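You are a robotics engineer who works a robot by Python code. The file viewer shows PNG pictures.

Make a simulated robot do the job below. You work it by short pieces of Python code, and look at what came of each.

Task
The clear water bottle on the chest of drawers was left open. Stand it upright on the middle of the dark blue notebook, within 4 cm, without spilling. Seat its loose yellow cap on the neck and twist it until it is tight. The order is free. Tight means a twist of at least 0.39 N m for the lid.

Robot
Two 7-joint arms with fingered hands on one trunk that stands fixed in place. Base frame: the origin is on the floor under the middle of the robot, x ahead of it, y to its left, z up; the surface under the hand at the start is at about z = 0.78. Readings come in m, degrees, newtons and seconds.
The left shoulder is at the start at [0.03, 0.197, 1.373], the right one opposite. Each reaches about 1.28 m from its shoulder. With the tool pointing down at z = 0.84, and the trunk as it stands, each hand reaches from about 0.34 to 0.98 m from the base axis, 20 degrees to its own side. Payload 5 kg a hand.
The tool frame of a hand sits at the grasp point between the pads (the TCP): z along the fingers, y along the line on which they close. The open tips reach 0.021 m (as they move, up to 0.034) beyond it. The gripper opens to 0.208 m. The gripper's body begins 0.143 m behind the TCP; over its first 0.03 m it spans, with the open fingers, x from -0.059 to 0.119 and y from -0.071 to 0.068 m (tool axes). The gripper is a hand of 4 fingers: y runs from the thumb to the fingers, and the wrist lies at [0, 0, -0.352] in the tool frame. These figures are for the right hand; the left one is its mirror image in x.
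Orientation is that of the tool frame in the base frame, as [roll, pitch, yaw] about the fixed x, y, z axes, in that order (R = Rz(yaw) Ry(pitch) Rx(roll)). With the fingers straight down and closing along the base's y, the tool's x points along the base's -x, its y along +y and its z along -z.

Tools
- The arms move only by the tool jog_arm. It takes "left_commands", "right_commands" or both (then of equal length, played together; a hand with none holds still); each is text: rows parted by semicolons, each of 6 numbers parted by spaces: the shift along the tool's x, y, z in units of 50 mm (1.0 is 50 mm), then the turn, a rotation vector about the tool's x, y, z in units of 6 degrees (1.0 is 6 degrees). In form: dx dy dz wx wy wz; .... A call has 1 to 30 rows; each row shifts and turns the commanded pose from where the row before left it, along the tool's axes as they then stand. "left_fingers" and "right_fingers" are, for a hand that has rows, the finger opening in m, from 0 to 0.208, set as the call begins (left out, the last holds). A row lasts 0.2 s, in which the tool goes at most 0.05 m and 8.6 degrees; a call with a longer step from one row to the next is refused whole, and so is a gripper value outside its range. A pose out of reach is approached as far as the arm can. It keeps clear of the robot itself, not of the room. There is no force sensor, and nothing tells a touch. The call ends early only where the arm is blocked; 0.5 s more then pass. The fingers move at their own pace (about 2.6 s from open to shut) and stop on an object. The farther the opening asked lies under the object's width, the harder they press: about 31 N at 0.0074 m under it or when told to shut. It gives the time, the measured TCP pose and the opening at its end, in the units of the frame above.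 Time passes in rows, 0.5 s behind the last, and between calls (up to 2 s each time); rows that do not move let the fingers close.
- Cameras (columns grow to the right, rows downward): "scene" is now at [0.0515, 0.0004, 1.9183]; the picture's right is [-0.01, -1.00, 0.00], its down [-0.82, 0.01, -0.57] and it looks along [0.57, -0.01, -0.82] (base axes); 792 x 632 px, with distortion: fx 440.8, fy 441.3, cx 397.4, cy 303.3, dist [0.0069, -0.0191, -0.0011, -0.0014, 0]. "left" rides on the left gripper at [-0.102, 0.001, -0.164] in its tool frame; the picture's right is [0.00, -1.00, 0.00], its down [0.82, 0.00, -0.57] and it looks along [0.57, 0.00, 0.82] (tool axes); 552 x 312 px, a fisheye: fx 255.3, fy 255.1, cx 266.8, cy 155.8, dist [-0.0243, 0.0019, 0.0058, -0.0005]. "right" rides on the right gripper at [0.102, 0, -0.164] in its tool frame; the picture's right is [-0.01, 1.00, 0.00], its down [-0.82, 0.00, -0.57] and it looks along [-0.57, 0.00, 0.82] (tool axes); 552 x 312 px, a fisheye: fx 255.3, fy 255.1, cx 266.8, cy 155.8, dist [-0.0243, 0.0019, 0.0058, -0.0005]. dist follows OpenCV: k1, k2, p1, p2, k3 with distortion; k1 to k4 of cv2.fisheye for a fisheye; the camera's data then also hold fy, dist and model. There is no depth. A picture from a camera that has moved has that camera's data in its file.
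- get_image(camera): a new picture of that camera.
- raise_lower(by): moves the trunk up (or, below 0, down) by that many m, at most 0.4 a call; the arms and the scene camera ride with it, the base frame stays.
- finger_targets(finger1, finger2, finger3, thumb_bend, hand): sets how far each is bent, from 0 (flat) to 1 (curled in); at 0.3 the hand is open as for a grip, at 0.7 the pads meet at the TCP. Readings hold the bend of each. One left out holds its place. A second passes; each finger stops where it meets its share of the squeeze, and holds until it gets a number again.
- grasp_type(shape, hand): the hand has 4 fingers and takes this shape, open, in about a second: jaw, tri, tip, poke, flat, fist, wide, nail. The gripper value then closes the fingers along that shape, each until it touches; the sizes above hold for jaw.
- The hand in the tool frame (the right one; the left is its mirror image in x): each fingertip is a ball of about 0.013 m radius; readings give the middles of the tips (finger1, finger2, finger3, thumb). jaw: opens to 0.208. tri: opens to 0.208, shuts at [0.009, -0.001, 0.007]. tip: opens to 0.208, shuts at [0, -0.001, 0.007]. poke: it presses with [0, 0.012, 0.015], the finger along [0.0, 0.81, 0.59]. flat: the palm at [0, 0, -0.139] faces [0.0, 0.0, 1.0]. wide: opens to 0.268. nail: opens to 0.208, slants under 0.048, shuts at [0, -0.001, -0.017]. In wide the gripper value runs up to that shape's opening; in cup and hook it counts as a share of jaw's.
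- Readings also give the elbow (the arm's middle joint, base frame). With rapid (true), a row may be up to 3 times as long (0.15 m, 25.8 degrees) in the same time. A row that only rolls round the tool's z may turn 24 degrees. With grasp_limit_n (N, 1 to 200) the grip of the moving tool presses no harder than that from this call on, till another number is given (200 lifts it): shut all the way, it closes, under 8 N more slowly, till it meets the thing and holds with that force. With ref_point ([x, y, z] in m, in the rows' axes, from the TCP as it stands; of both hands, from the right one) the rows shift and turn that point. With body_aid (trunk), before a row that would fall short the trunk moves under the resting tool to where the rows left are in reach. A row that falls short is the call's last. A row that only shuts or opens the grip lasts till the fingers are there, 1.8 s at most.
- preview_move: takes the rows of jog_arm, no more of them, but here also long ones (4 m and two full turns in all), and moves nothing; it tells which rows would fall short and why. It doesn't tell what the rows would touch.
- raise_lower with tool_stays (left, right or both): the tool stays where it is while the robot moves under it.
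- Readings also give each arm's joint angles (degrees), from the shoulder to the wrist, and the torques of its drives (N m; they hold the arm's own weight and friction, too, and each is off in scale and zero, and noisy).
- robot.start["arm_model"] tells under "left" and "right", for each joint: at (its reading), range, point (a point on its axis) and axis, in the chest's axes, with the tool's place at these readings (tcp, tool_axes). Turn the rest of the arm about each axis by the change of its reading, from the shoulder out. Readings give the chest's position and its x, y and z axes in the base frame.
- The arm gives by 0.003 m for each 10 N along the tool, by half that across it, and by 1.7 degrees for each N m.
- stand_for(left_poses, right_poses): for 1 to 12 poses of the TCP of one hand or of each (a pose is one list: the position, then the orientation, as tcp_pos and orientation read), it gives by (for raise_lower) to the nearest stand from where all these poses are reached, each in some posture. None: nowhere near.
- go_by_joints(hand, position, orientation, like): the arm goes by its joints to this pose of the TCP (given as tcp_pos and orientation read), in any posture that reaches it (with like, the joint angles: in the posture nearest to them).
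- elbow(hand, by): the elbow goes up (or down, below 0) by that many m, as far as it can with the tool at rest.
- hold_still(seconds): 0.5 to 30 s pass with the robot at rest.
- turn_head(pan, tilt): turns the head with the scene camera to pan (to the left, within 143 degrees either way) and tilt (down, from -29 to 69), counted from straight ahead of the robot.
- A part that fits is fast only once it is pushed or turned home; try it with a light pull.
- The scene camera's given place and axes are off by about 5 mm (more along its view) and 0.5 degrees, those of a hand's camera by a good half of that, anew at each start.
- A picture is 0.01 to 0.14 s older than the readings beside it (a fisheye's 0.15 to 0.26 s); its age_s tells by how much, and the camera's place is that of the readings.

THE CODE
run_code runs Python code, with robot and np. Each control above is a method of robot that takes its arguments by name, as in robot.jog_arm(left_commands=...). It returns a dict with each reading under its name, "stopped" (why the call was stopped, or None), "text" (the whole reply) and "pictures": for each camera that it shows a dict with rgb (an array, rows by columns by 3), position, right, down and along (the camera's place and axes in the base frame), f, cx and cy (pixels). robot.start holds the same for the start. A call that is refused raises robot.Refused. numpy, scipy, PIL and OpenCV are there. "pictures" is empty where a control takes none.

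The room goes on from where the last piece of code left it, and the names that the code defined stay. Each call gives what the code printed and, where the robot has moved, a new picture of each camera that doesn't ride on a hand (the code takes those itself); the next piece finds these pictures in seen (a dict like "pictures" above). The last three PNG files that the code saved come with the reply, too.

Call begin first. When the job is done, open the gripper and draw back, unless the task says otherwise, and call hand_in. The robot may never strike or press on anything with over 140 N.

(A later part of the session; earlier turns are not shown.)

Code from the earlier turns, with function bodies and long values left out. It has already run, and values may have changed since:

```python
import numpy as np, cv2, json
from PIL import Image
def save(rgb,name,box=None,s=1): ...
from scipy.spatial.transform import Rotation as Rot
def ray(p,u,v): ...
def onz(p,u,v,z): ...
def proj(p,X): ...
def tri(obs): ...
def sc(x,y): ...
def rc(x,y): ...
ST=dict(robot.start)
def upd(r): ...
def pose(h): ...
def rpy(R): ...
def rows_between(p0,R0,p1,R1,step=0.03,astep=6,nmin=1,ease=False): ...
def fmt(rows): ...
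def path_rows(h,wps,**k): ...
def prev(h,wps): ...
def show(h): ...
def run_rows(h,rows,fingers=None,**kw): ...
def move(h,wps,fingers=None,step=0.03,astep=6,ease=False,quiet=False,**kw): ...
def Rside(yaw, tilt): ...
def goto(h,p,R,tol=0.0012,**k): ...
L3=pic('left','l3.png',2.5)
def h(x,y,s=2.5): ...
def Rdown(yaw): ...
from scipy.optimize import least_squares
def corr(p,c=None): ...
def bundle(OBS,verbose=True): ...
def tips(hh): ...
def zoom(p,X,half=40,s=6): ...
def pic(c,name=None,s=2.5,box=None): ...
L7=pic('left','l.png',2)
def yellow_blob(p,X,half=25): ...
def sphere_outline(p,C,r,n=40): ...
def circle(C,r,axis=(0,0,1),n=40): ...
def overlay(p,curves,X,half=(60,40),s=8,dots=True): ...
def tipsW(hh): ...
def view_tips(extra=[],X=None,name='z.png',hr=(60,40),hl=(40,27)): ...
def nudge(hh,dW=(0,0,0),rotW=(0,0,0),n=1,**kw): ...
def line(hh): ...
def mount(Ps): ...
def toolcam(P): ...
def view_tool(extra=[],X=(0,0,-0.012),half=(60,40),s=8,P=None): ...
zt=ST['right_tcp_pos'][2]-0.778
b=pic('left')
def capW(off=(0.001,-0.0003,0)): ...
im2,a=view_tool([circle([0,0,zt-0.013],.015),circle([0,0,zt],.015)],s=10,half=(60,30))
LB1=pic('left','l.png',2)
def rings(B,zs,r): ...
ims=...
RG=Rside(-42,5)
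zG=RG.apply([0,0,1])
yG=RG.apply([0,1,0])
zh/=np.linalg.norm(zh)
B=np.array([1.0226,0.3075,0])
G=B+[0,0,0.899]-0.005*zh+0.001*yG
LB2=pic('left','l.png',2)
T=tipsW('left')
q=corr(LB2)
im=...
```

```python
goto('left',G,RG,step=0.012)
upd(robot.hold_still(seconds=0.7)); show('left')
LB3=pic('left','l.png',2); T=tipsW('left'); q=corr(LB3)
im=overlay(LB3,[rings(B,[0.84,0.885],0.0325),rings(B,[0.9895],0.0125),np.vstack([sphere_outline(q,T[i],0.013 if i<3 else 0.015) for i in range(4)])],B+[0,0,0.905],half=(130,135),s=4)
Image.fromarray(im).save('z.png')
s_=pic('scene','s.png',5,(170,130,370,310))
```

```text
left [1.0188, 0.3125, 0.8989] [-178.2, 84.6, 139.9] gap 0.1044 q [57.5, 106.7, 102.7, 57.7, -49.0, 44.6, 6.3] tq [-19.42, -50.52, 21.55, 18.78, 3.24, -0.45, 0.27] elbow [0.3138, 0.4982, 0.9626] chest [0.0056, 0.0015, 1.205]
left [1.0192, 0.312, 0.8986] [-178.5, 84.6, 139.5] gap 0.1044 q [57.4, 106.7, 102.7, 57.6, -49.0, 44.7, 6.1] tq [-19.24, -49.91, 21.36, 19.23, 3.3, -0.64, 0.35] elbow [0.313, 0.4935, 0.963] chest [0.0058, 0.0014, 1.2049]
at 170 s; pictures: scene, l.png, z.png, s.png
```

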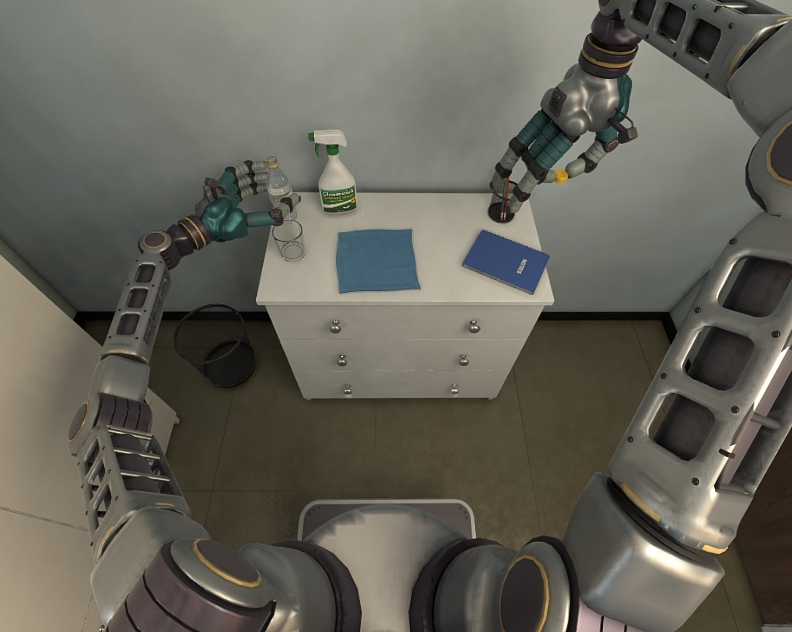

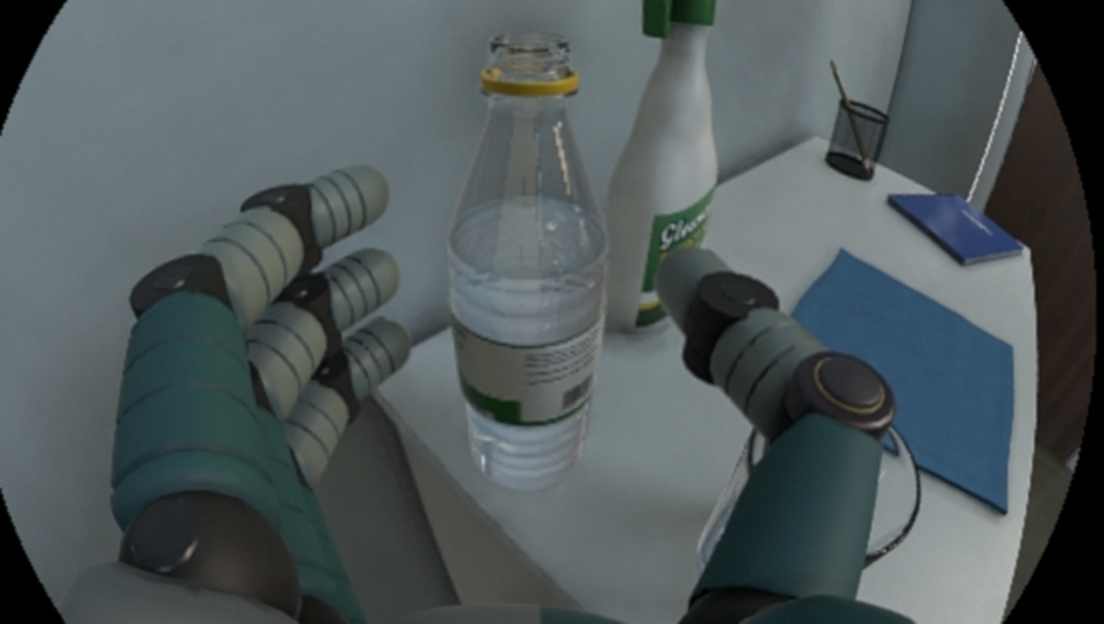

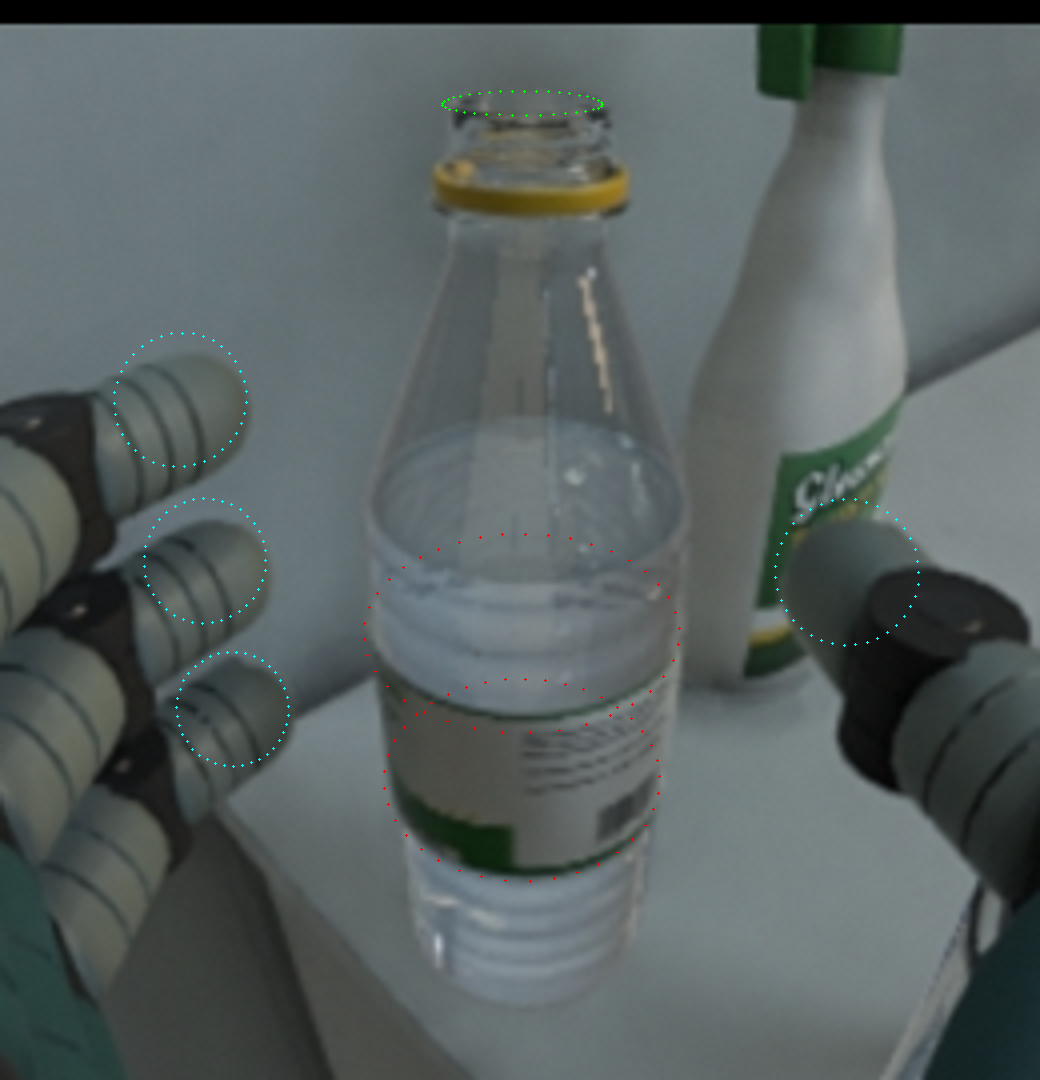

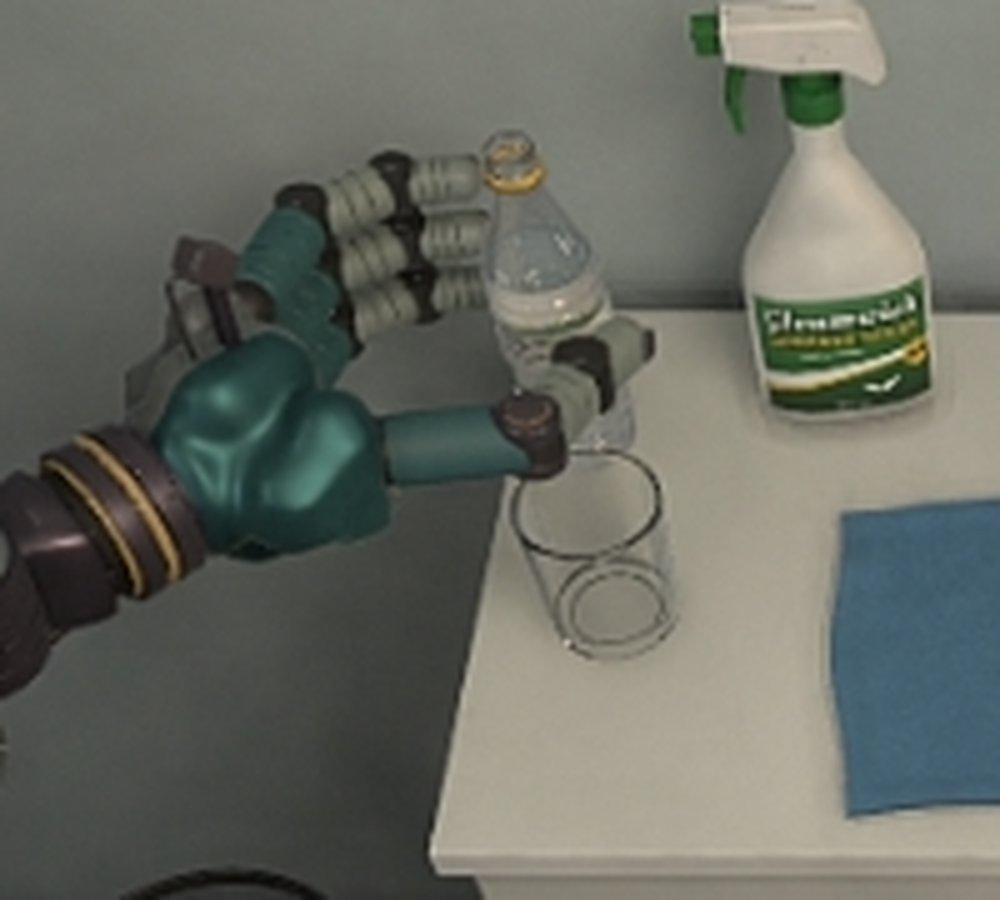

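```python
def ltips(): print(ST['left_tcp_pos'],ST['left_orientation'],ST['left_fingertips'],ST['left_finger_gap'],'tq',ST['left_joint torques'],'| right gap',ST['right_finger_gap'])
upd(robot.jog_arm(left_commands='0 0 0 0 0 0',left_fingers=0.074,grasp_limit_n=4)); ltips()
upd(robot.jog_arm(left_commands='0 0 0 0 0 0',left_fingers=0.0,grasp_limit_n=4)); ltips()
upd(robot.hold_still(seconds=1.5)); ltips()
LB4=pic('left')
def cmp(Ps,box=(190,0,340,260),s=4,name='z.png'):
    Image.fromarray(np.hstack([np.array(Image.fromarray(P['rgb']).crop(box).resize(((box[2]-box[0])*s,(box[3]-box[1])*s),Image.BICUBIC)) for P in Ps])).save(name)
cmp([LB3,LB4])
```

```text
[1.0191, 0.312, 0.8986] [-178.6, 84.7, 139.3] [[-0.0365, 0.0502, 0.009], [-0.0003, 0.0501, 0.0092], [0.0368, 0.0497, 0.0087], [-0.0003, -0.0526, 0.0057]] 0.0736 tq [-18.63, -50.24, 20.98, 18.92, 3.32, -0.56, 0.46] | right gap 0.0255
[1.0193, 0.3122, 0.8986] [-178.7, 84.6, 139.2] [[-0.0374, 0.0347, 0.0093], [-0.0005, 0.0417, 0.0083], [0.0366, 0.042, 0.0094], [-0.0001, -0.046, 0.0059]] 0.0567 tq [-19.07, -49.74, 20.64, 18.25, 3.43, -0.48, 0.39] | right gap 0.0255
[1.0184, 0.3121, 0.8997] [-179.0, 84.7, 138.9] [[-0.0369, 0.0349, 0.0086], [0.0006, 0.0418, 0.0074], [0.0369, 0.0406, 0.0084], [-0.0002, -0.0452, 0.0059]] 0.0573 tq [-18.71, -50.73, 20.65, 18.88, 3.37, -0.49, 0.35] | right gap 0.0255
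at 175 s; pictures: scene, z.png
```

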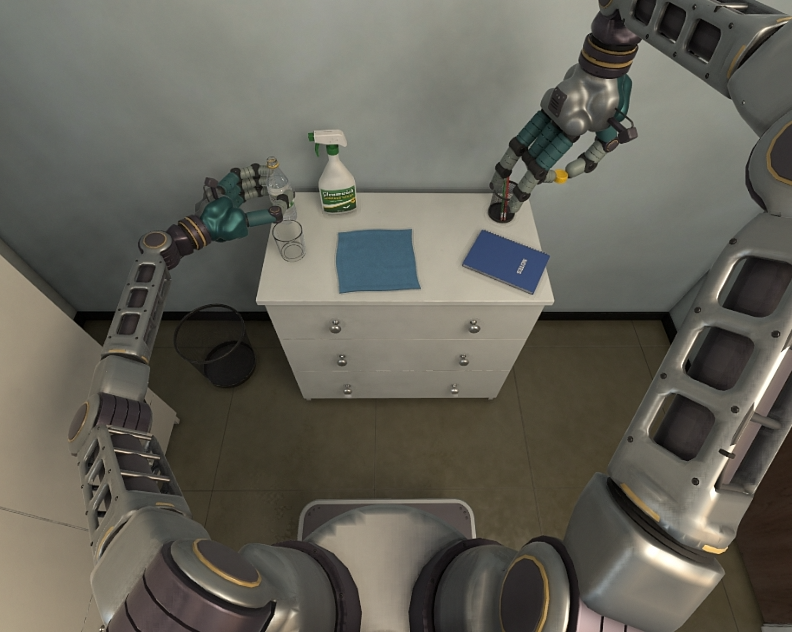

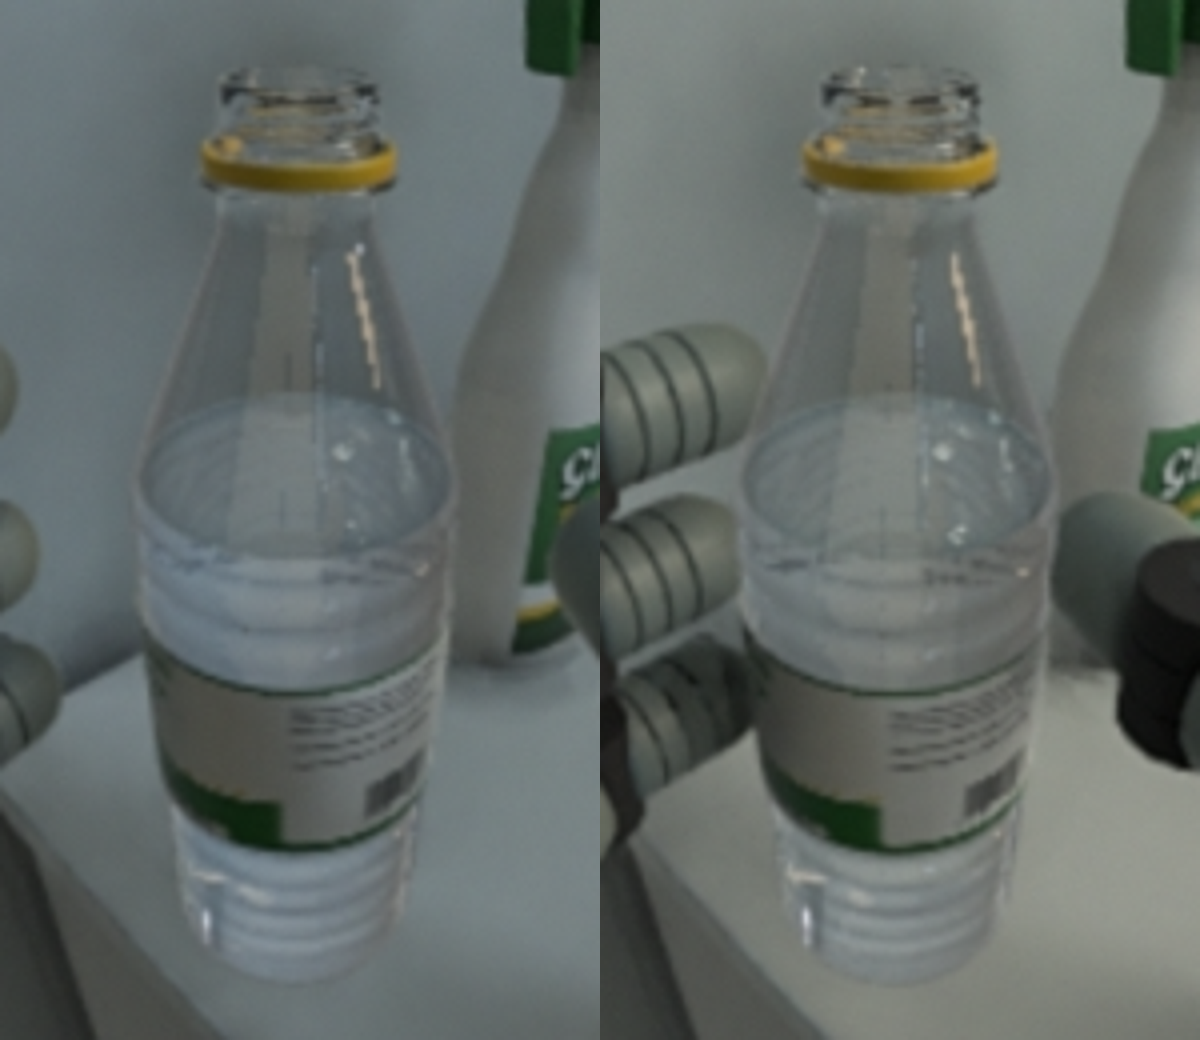

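```python
Ps=[LB4]
for f in (11,22):
    upd(robot.jog_arm(left_commands='0 0 0 0 0 0',left_fingers=0.0,grasp_limit_n=f)); 
    upd(robot.hold_still(seconds=0.8)); ltips(); Ps.append(pic('left'))
cmp(Ps); LB5=Ps[-1]
im2,a=view_tool([circle([0,0,zt-0.013],.015),circle([0,0,zt],.015)],s=8,half=(60,30)); Image.fromarray(im2).save('c.png')
```

```text
[1.0183, 0.3121, 0.8997] [-179.1, 84.6, 138.8] [[-0.0366, 0.0344, 0.0083], [0.0002, 0.04, 0.0082], [0.0376, 0.0396, 0.0082], [0.0003, -0.0439, 0.0047]] 0.0553 tq [-17.79, -50.39, 20.13, 19.53, 3.39, -0.58, 0.38] | right gap 0.0255
[1.0182, 0.312, 0.8997] [-179.1, 84.6, 138.8] [[-0.0367, 0.0333, 0.0081], [0.0002, 0.04, 0.0082], [0.0376, 0.0396, 0.0082], [0.0009, -0.043, 0.005]] 0.0537 tq [-17.87, -50.94, 21.26, 18.97, 3.42, -0.78, 0.45] | right gap 0.0255
at 178 s; pictures: scene, z.png, c.png
```

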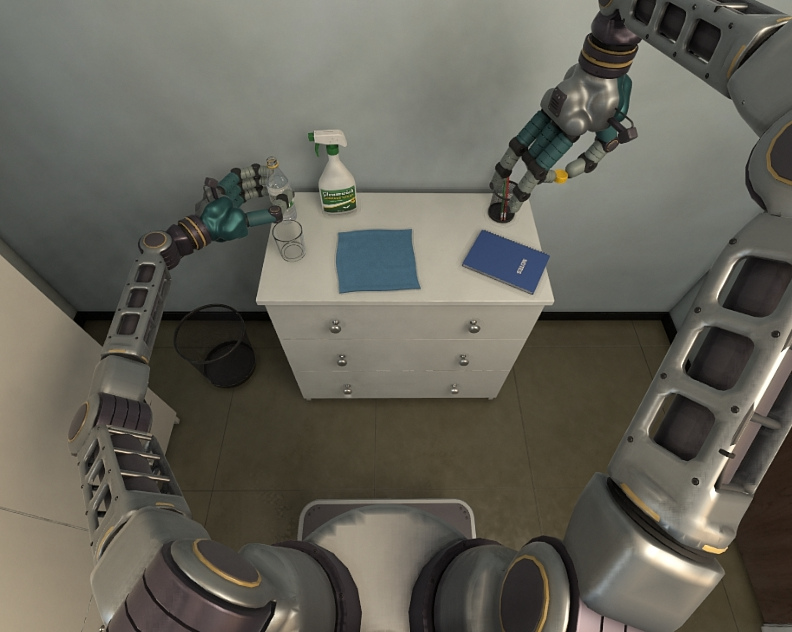

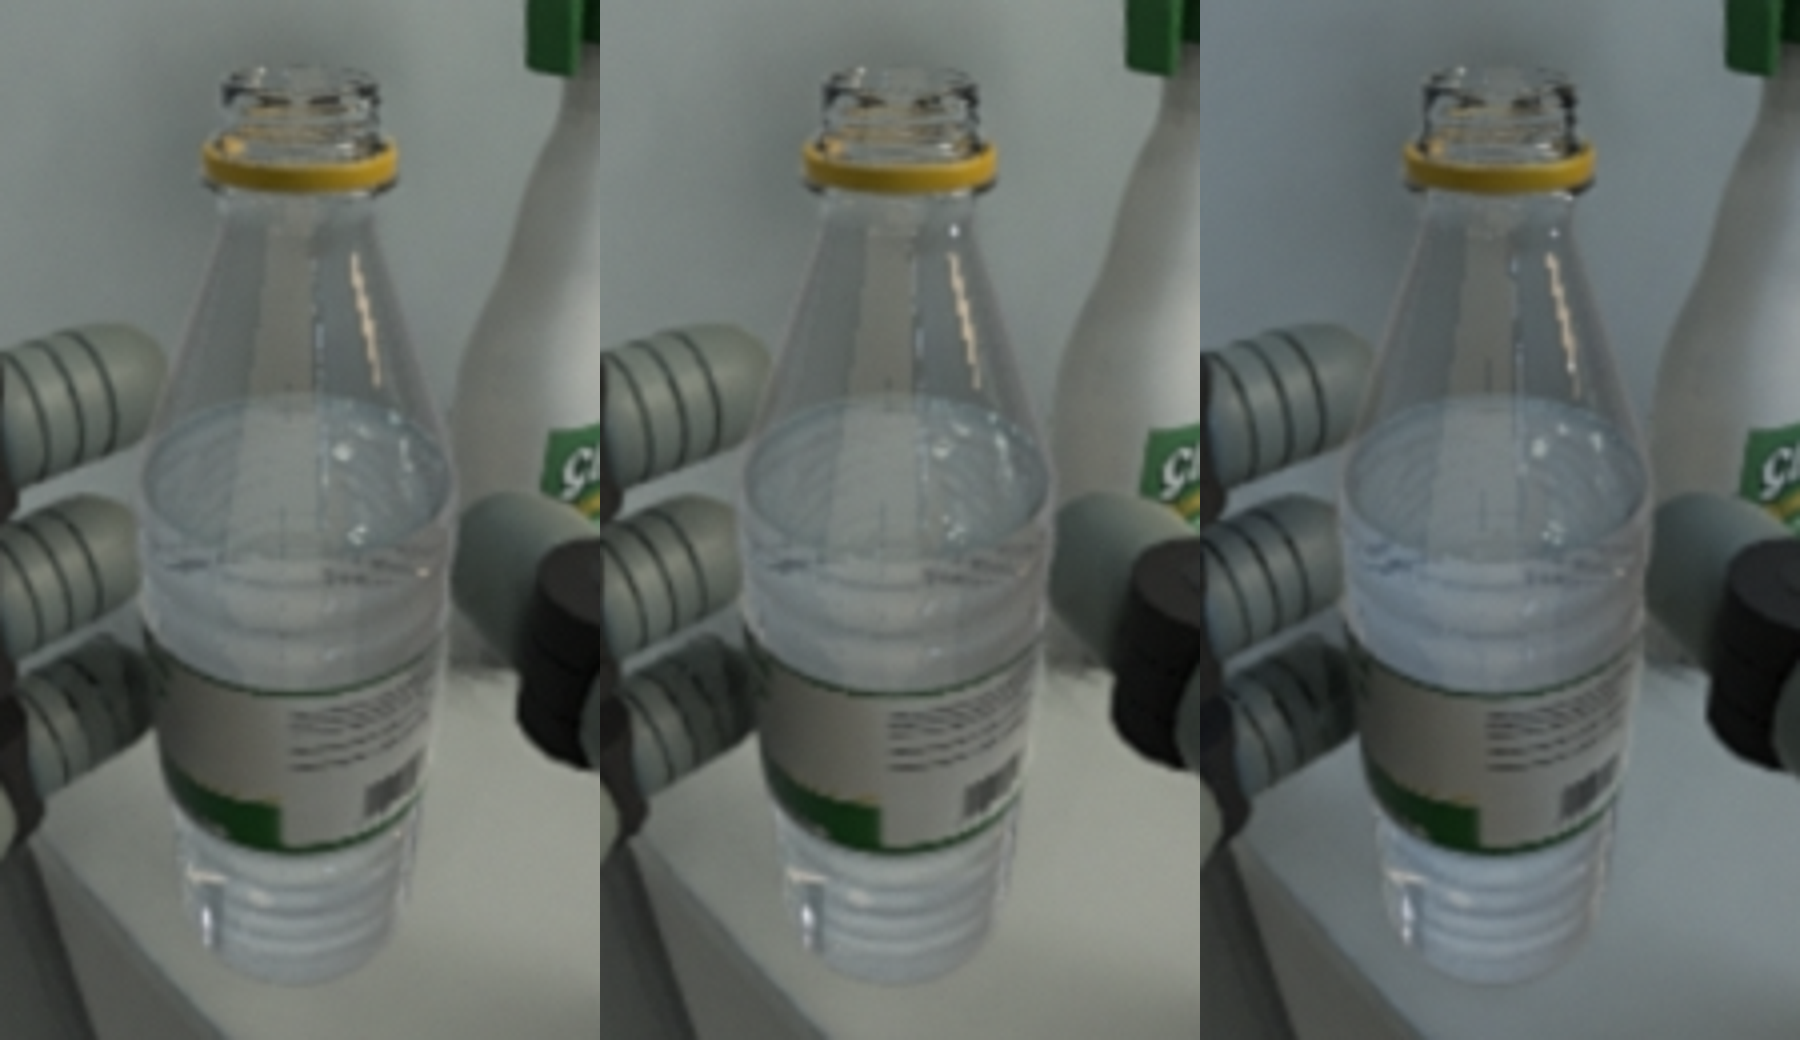

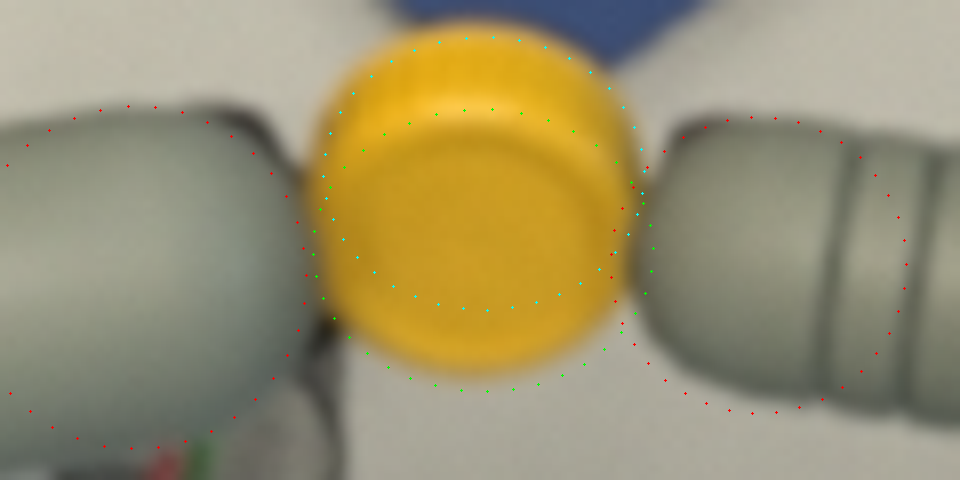

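```python
G0,RG0=pose('left'); RG0=(RG0*Rot.from_rotvec(0.0*np.ones(3)))
print(G0,rpy(RG0), RG0.inv().apply([0,0,1]))
nudge('left',[0,0,0.012],n=4); ltips()
LB6=pic('left')
move('left',[(G0+[-0.01,0.0,0.12],RG0)],step=0.012,ease=True)
upd(robot.hold_still(seconds=0.5)); ltips()
LB7=pic('left'); cmp([LB5,LB6,LB7])
print('tilt',np.degrees((pose('left')[1]*RG0.inv()).as_rotvec()))
```

```text
[1.0182 0.312  0.8997] [-179.10000000000002, 84.60000000000001, 138.79999999999998] [-0.9956 -0.0015 -0.0941]
[1.0187, 0.3097, 0.9129] [179.4, 84.6, 137.3] [[-0.0367, 0.0298, 0.0078], [0.0002, 0.04, 0.0082], [0.037, 0.0387, 0.0079], [-0.0002, -0.042, 0.0053]] 0.0522 tq [-18.38, -48.71, 19.93, 17.87, 3.22, -0.71, 0.46] | right gap 0.0255
left [1.0094, 0.3133, 1.0171] [-176.6, 84.9, 141.5] gap 0.0522 q [60.3, 99.1, 101.3, 68.6, -51.4, 40.5, 20.0] tq [-19.63, -53.05, 27.49, 17.71, 3.71, -2.36, 0.43] elbow [0.2998, 0.5421, 1.0082] chest [0.0051, 0.0011, 1.205]
[1.0098, 0.3132, 1.0167] [-176.9, 84.9, 141.2] [[-0.0367, 0.0298, 0.0078], [0.0002, 0.04, 0.0082], [0.037, 0.0387, 0.0079], [-0.0002, -0.042, 0.0053]] 0.0522 tq [-19.61, -51.54, 27.63, 18.07, 3.77, -2.24, 0.29] | right gap 0.0255
tilt [-0.347  -0.1004  0.2092]
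at 183 s; pictures: scene, z.png
```

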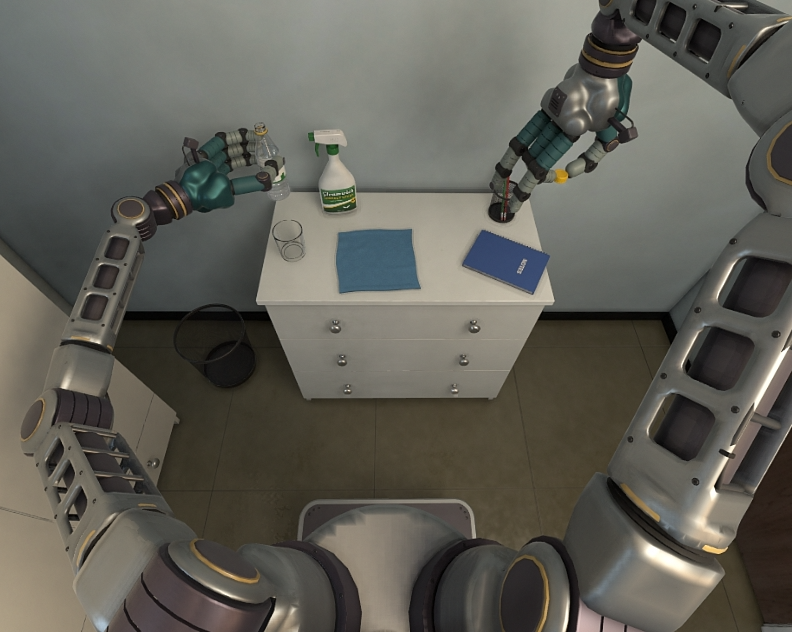

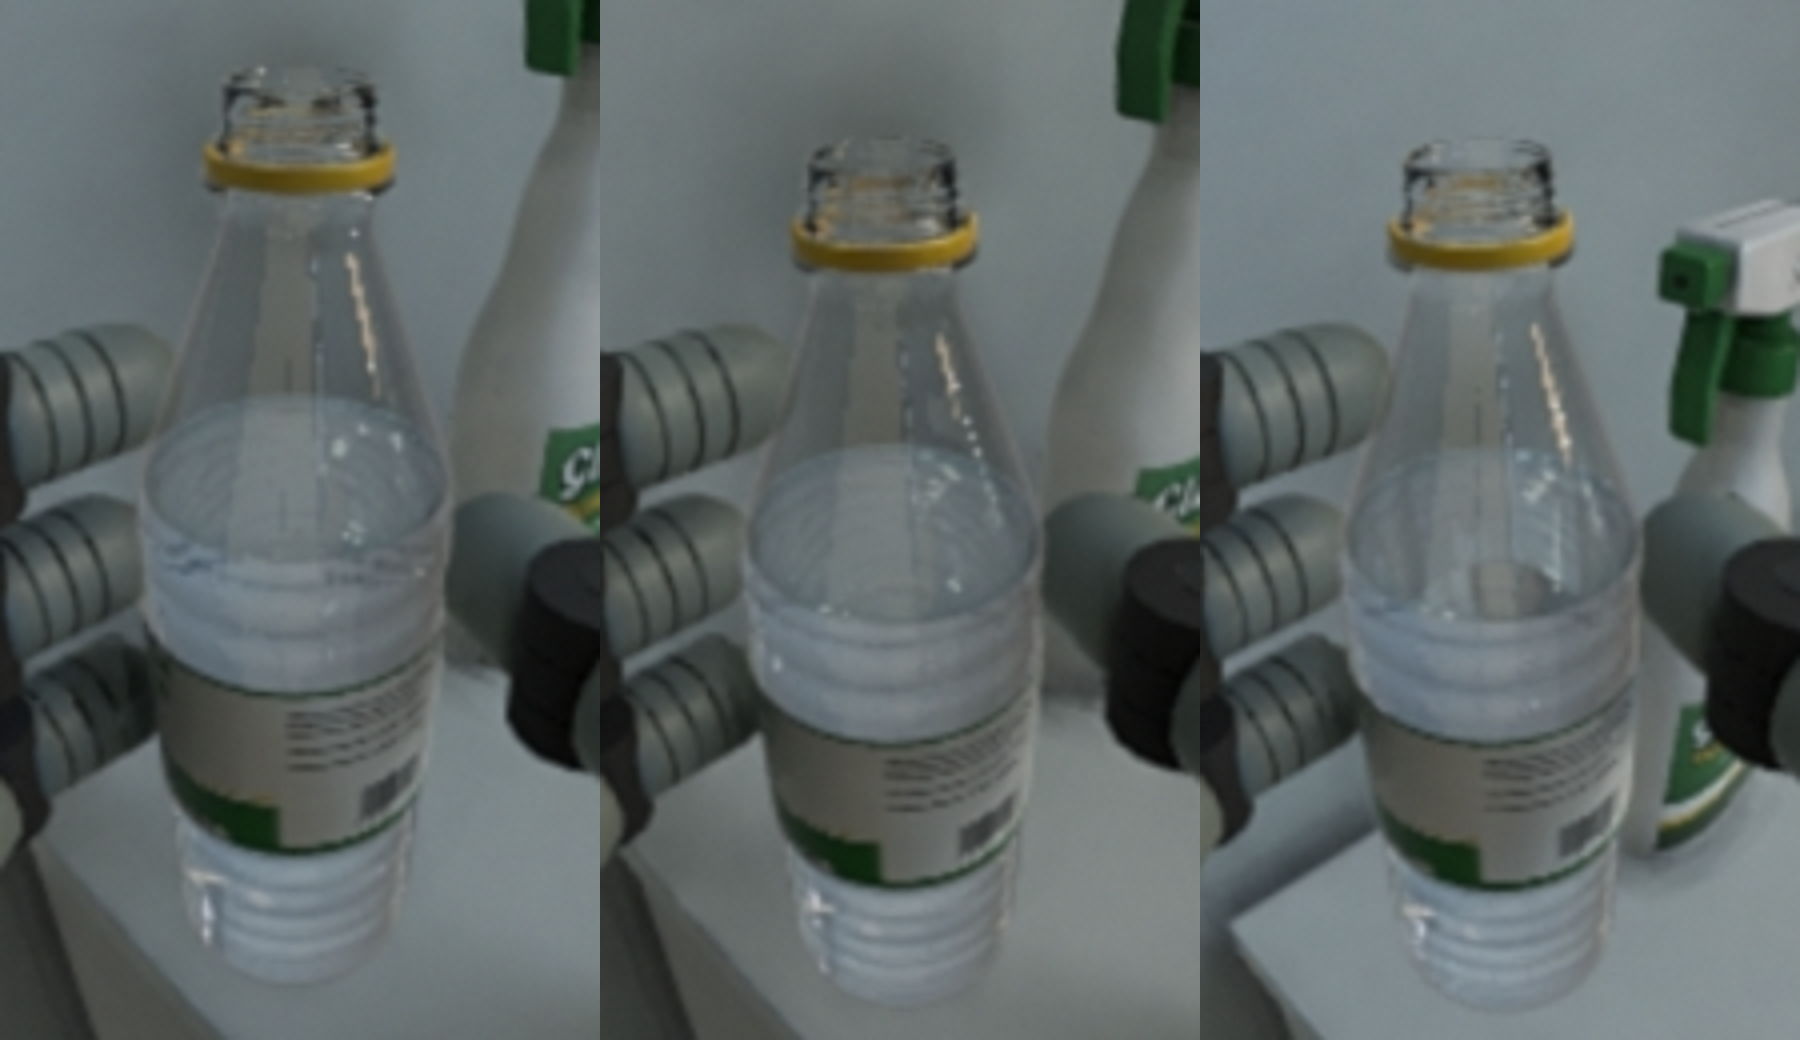

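```python
def ring_uv(P,guess=(262,60),half=(40,45)):
    x0,y0=max(guess[0]-half[0],0),max(guess[1]-half[1],0)
    a=cv2.resize(P['rgb'][y0:guess[1]+half[1],x0:guess[0]+half[0]].astype(float),None,fx=4,fy=4,interpolation=cv2.INTER_CUBIC)
    sat=((a[...,0]+a[...,1])/2-a[...,2])/((a[...,0]+a[...,1])/2+1)
    m=(sat>0.42).astype(np.uint8); n,lab,st,cen=cv2.connectedComponentsWithStats(m); i=1+np.argmax(st[1:,4])
    xs=np.where((lab==i).any(0))[0]; xc=(xs[0]+xs[-1])/2
    cols=[np.where(lab[:,int(xc)+k]==i)[0] for k in range(-12,13)]
    return np.round([(xc+.5)/4-.5+x0,(np.mean([c.max() for c in cols])+.5)/4-.5+y0,(xs[-1]-xs[0]+1)/4],2)
for P in (LB3,LB4,LB5,LB6,LB7): print(ring_uv(P))
print('now',ring_uv(pic('left')))
move('left',[(G0+[0,0,0.018],RG0)],step=0.014,ease=True)
upd(robot.hold_still(seconds=0.5)); ltips(); print(ring_uv(pic('left')))
upd(robot.hold_still(seconds=2)); ltips(); print(ring_uv(pic('left')))
```

```text
[264.38  46.88  47.25]
[264.5   47.12  47.  ]
[264.38  47.36  45.75]
[260.38  67.08  44.75]
[259.88  66.54  44.25]
now [259.88  66.53  44.25]
left [1.0165, 0.3117, 0.9174] [-177.8, 84.6, 140.2] gap 0.0522 q [58.0, 105.9, 103.0, 59.8, -50.5, 44.2, 9.0] tq [-19.11, -52.42, 23.63, 20.84, 4.21, -1.21, 0.52] elbow [0.3118, 0.5051, 0.9643] chest [0.0049, 0.0017, 1.2066]
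[1.0165, 0.3117, 0.9175] [-177.6, 84.4, 140.2] [[-0.0367, 0.0298, 0.0078], [0.0002, 0.04, 0.0082], [0.037, 0.0387, 0.0079], [-0.0002, -0.042, 0.0053]] 0.0522 tq [-20.68, -53.6, 23.63, 20.11, 4.34, -1.04, 0.27] | right gap 0.0255
[259.75  66.78  44.5 ]
[1.0165, 0.3117, 0.9175] [-177.6, 84.4, 140.2] [[-0.0362, 0.0311, 0.0083], [0.0002, 0.04, 0.0082], [0.037, 0.0387, 0.0079], [-0.0002, -0.042, 0.0053]] 0.0523 tq [-20.41, -52.86, 24.25, 19.97, 4.38, -1.11, 0.38] | right gap 0.0255
[259.62  66.82  44.25]
at 189 s; pictures: scene
```

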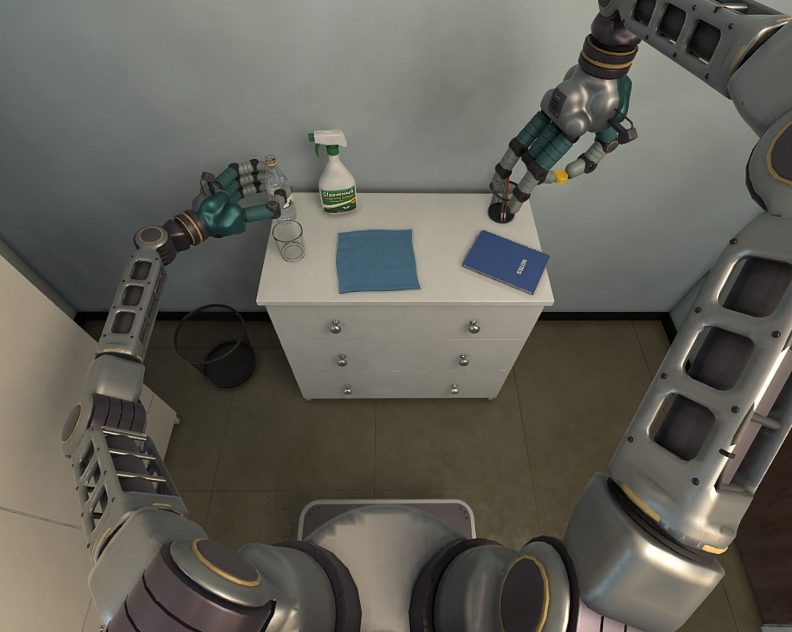

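```python
LB8=pic('left','l.png',2)
def ring_model(q,C,r,ax):
    uv=proj(q,circle(C,r,ax,360)); return np.array([(uv[:,0].min()+uv[:,0].max())/2,uv[:,1].max(),uv[:,0].max()-uv[:,0].min()])
q=corr(toolcam(LB3)); up=RG0.inv().apply([0,0,1])
p0,Rr=LB3['tool']
# ring radius and height from the first picture, at the known axis
f=lambda x: ring_model(q,Rr.inv().apply(B+[0,0,x[0]]-p0),x[1],up)[1:]-ring_uv(LB3)[1:]
x=least_squares(f,[0.972,0.015],x_scale=0.001,diff_step=1e-3).x; print(x); rr=x[1]
for P in (LB3,LB4,LB5,LB6,LB7,LB8):
    m=ring_uv(P); s=least_squares(lambda C: ring_model(q,C,rr,up)-m,[-0.07,0.0001,0.001],x_scale=0.001); print(m,s.x)
cmp([LB3,LB5,LB8],box=(170,0,360,260),s=3)
s_=pic('scene','s.png',7,(190,140,320,270))
```

```text
[0.9741 0.0153]
[264.38  46.88  47.25] [-0.0757 -0.0011 -0.0016]
[264.5   47.12  47.  ] [-0.0754 -0.0012 -0.0007]
[264.38  47.36  45.75] [-0.0744 -0.0011  0.0038]
[260.38  67.08  44.75] [-0.0615  0.0015  0.0036]
[259.88  66.54  44.25] [-0.0613  0.0019  0.0057]
[259.62  66.81  44.25] [-0.0612  0.0021  0.0056]
at 189 s; pictures: l.png, z.png, s.png
```

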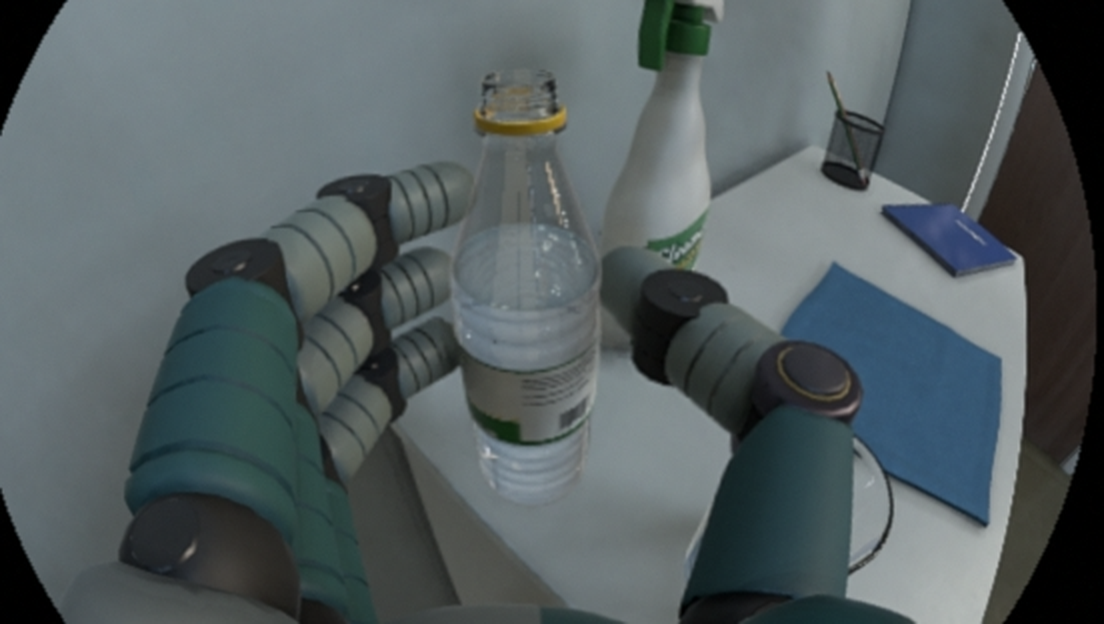

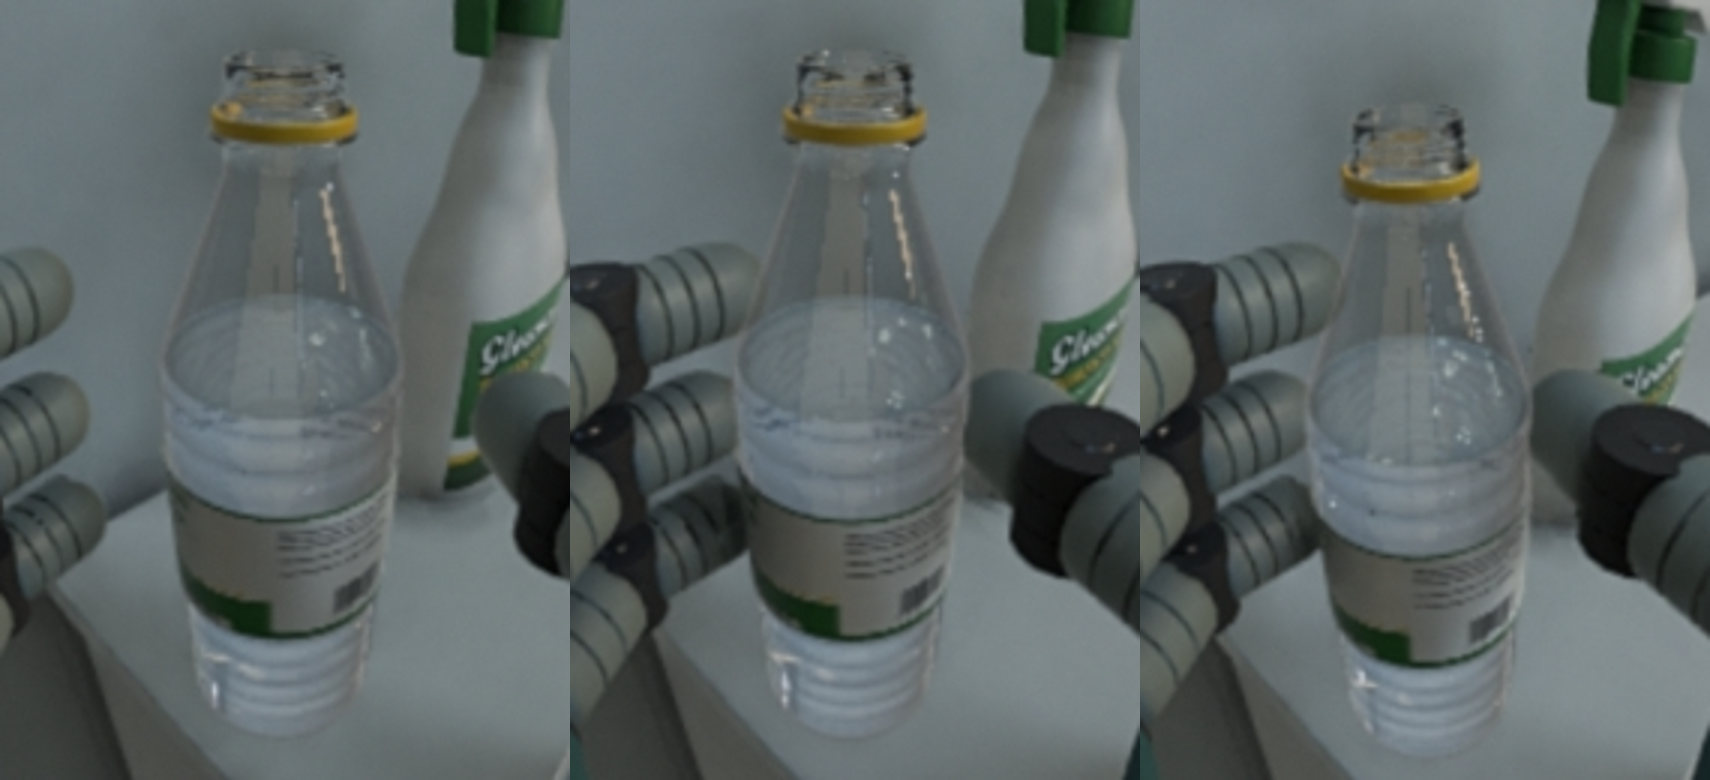

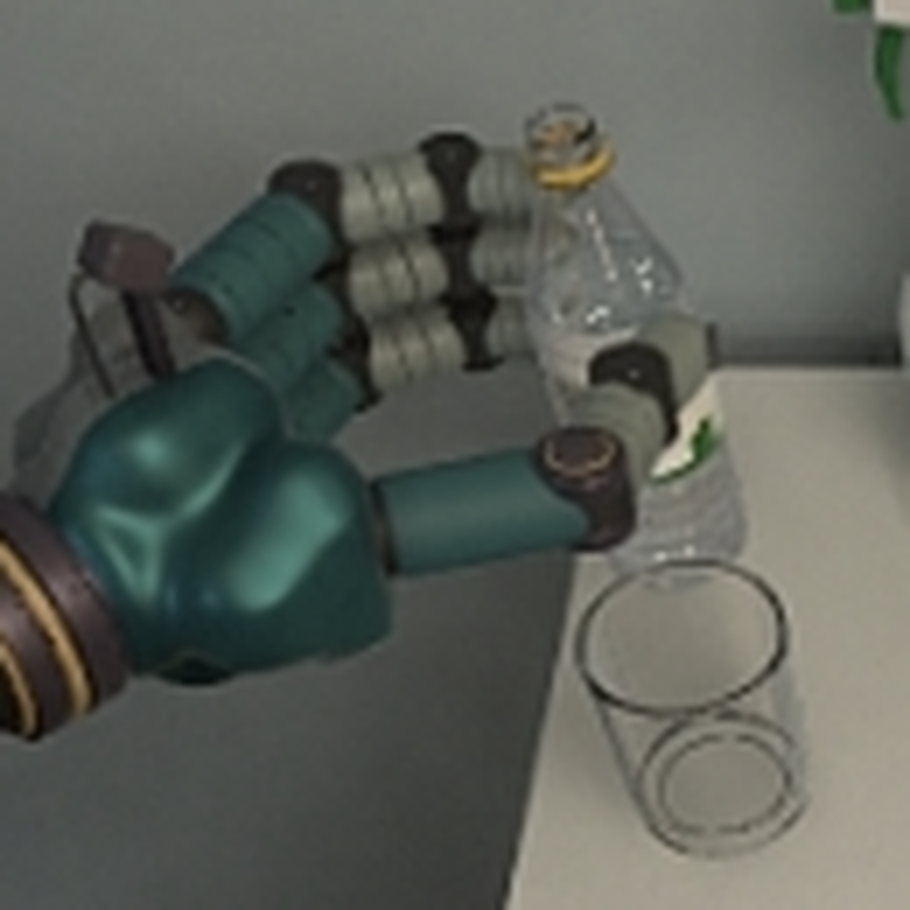

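```python
for i in range(6):
    nudge('left',[0,0,-0.0012]); ltips(); print(ring_uv(pic('left')))
    if ST['left_joint torques'][4]<3.55: break
upd(robot.jog_arm(left_commands='0 0 0 0 0 0',left_fingers=0.068)); ltips()
upd(robot.jog_arm(left_commands='0 0 0 0 0 0',left_fingers=0.09)); 
upd(robot.hold_still(seconds=1.0)); ltips()
LB9=pic('left','l.png',2)
m=ring_uv(LB9); C=least_squares(lambda C: ring_model(q,C,rr,up)-m,[-0.07,0.0001,0.001],x_scale=0.001).x
p0,Rr=pose('left'); print(m,C,p0+Rr.apply(C))
```

```text
[1.0174, 0.3137, 0.9167] [-177.9, 84.4, 139.9] [[-0.0362, 0.0311, 0.0083], [0.0002, 0.04, 0.0082], [0.037, 0.0387, 0.0079], [-0.0002, -0.042, 0.0053]] 0.0523 tq [-20.23, -53.56, 23.76, 20.71, 4.32, -0.9, 0.37] | right gap 0.0255
[259.5   66.81  44.5 ]
[1.0178, 0.313, 0.915] [-177.8, 84.4, 140.1] [[-0.0362, 0.0311, 0.0083], [0.0002, 0.04, 0.0082], [0.037, 0.0387, 0.0079], [-0.0002, -0.042, 0.0053]] 0.0523 tq [-20.07, -52.25, 24.59, 20.76, 4.43, -1.23, 0.39] | right gap 0.0255
[259.62  66.76  44.25]
[1.0164, 0.3136, 0.9158] [-177.7, 84.3, 140.2] [[-0.0362, 0.0311, 0.0083], [0.0002, 0.04, 0.0082], [0.037, 0.0387, 0.0079], [-0.0002, -0.042, 0.0053]] 0.0523 tq [-20.6, -52.55, 24.56, 20.64, 4.46, -0.95, 0.38] | right gap 0.0255
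[259.5   66.85  45.  ]
[1.0178, 0.3123, 0.9114] [-177.6, 84.5, 140.2] [[-0.0362, 0.0311, 0.0083], [0.0002, 0.04, 0.0082], [0.037, 0.0387, 0.0079], [-0.0002, -0.042, 0.0053]] 0.0523 tq [-19.94, -52.87, 23.43, 20.86, 4.37, -1.03, 0.53] | right gap 0.0255
[259.5   66.82  44.5 ]
[1.0166, 0.3134, 0.9117] [-178.2, 84.6, 139.7] [[-0.0362, 0.0311, 0.0083], [0.0002, 0.04, 0.0082], [0.037, 0.0387, 0.0079], [-0.0002, -0.042, 0.0053]] 0.0523 tq [-19.71, -50.21, 22.18, 19.18, 3.64, -0.69, 0.51] | right gap 0.0255
[259.62  66.88  44.75]
[1.0168, 0.3134, 0.9115] [-178.7, 84.5, 139.2] [[-0.0362, 0.0311, 0.0083], [0.0002, 0.04, 0.0082], [0.037, 0.0387, 0.0079], [-0.0002, -0.042, 0.0053]] 0.0523 tq [-18.23, -49.04, 20.16, 18.02, 2.92, -0.82, 0.33] | right gap 0.0255
[259.88  66.54  44.25]
[1.017, 0.3126, 0.9103] [-177.6, 84.4, 140.3] [[-0.0359, 0.0473, 0.0072], [0.0001, 0.0464, 0.0089], [0.038, 0.0474, 0.0088], [-0.0002, -0.0497, 0.0056]] 0.0693 tq [-17.5, -51.06, 20.25, 19.01, 3.32, -0.85, 0.41] | right gap 0.0255
[1.017, 0.3126, 0.9103] [-177.6, 84.4, 140.3] [[-0.0371, 0.0577, 0.008], [0.0004, 0.0563, 0.0091], [0.0361, 0.0573, 0.0093], [-0.0002, -0.0601, 0.0047]] 0.0887 tq [-18.53, -50.79, 20.39, 18.82, 3.26, -0.83, 0.36] | right gap 0.0255
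[269.38  65.09  46.25] [-0.0642 -0.0045 -0.0015] [1.0177 0.3062 0.9743]
at 195 s; pictures: scene, l.png
```

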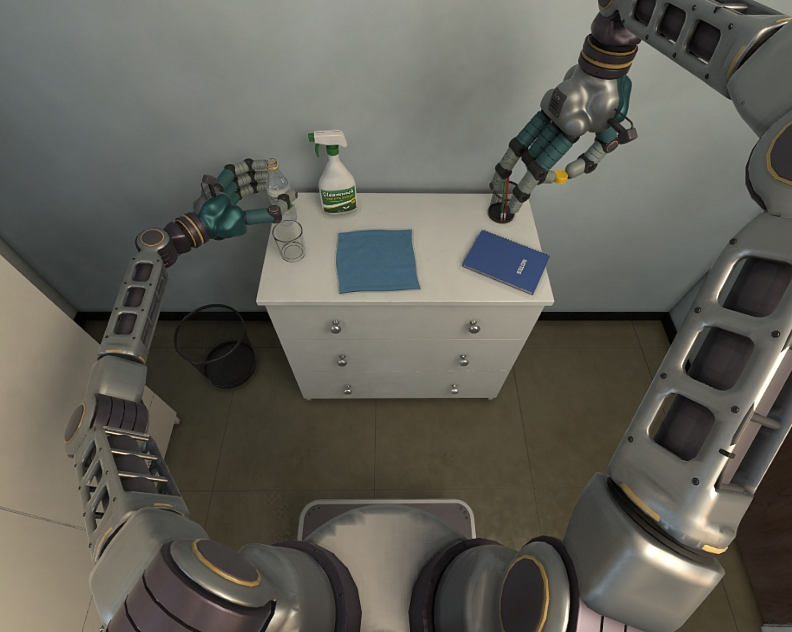

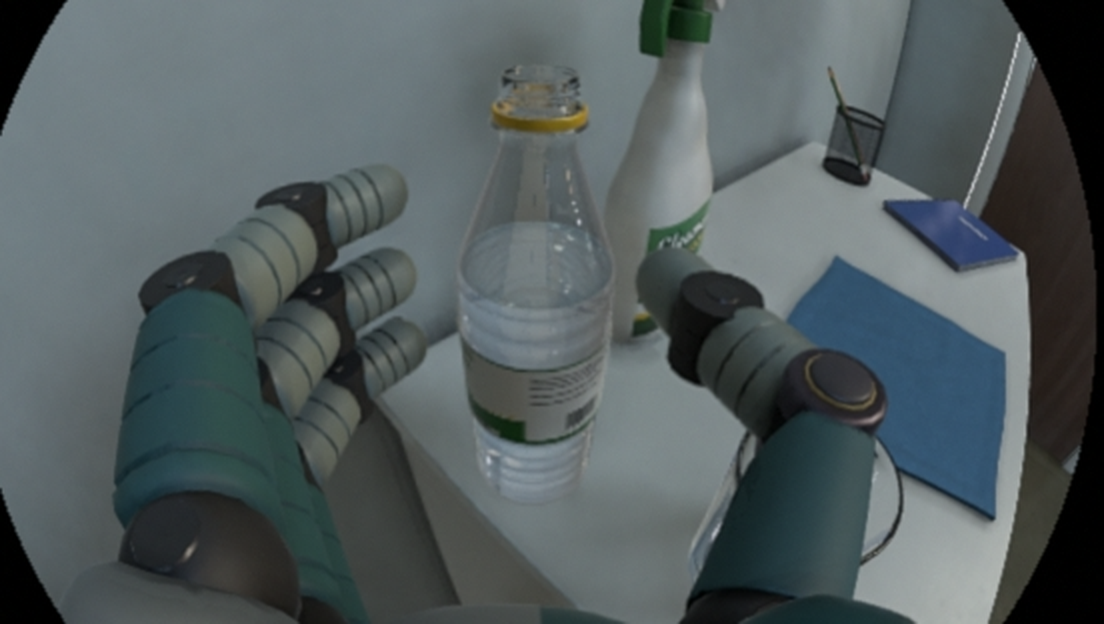

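```python
B=np.array([1.0180,0.3060,0])
RG=Rside(-42,7)
G=B+[0,0,0.890]-0.001*zh+0.001*yG
goto('left',G,RG,step=0.008)
upd(robot.hold_still(seconds=0.5)); ltips()
def ringC(P,verbose=True):
    m=ring_uv(P,guess=(264,45)); upv=P['tool'][1].inv().apply([0,0,1]); q=corr(toolcam(P))
    C=least_squares(lambda C: ring_model(q,C,rr,upv)-m,[-0.07,0.0001,0.001],x_scale=0.001).x
    W=P['tool'][0]+P['tool'][1].apply(C)
    if verbose: print('ring',m,'tool',C,'world',W)
    return C,W
LB10=pic('left','l.png',2); ringC(LB10)
s_=pic('scene','s.png',7,(190,140,320,270))
```

```text
left [1.0204, 0.3085, 0.8906] [-178.7, 83.3, 139.7] gap 0.0888 q [57.5, 106.6, 101.8, 58.0, -50.2, 43.7, 7.5] tq [-18.31, -49.96, 20.72, 17.87, 3.29, -0.75, 0.51] elbow [0.3185, 0.4946, 0.9647] chest [0.0047, 0.0016, 1.2066]
[1.0203, 0.3086, 0.8905] [-178.8, 83.2, 139.5] [[-0.0371, 0.0577, 0.008], [0.0009, 0.0572, 0.0093], [0.0361, 0.0573, 0.0093], [-0.0002, -0.0601, 0.0047]] 0.0888 tq [-19.34, -50.38, 20.89, 18.82, 3.11, -0.67, 0.34] | right gap 0.0255
ring [268.38  36.88  50.75] tool [-0.0837 -0.0036 -0.0115] world [1.017  0.3071 0.975 ]
at 198 s; pictures: scene, l.png, s.png
```

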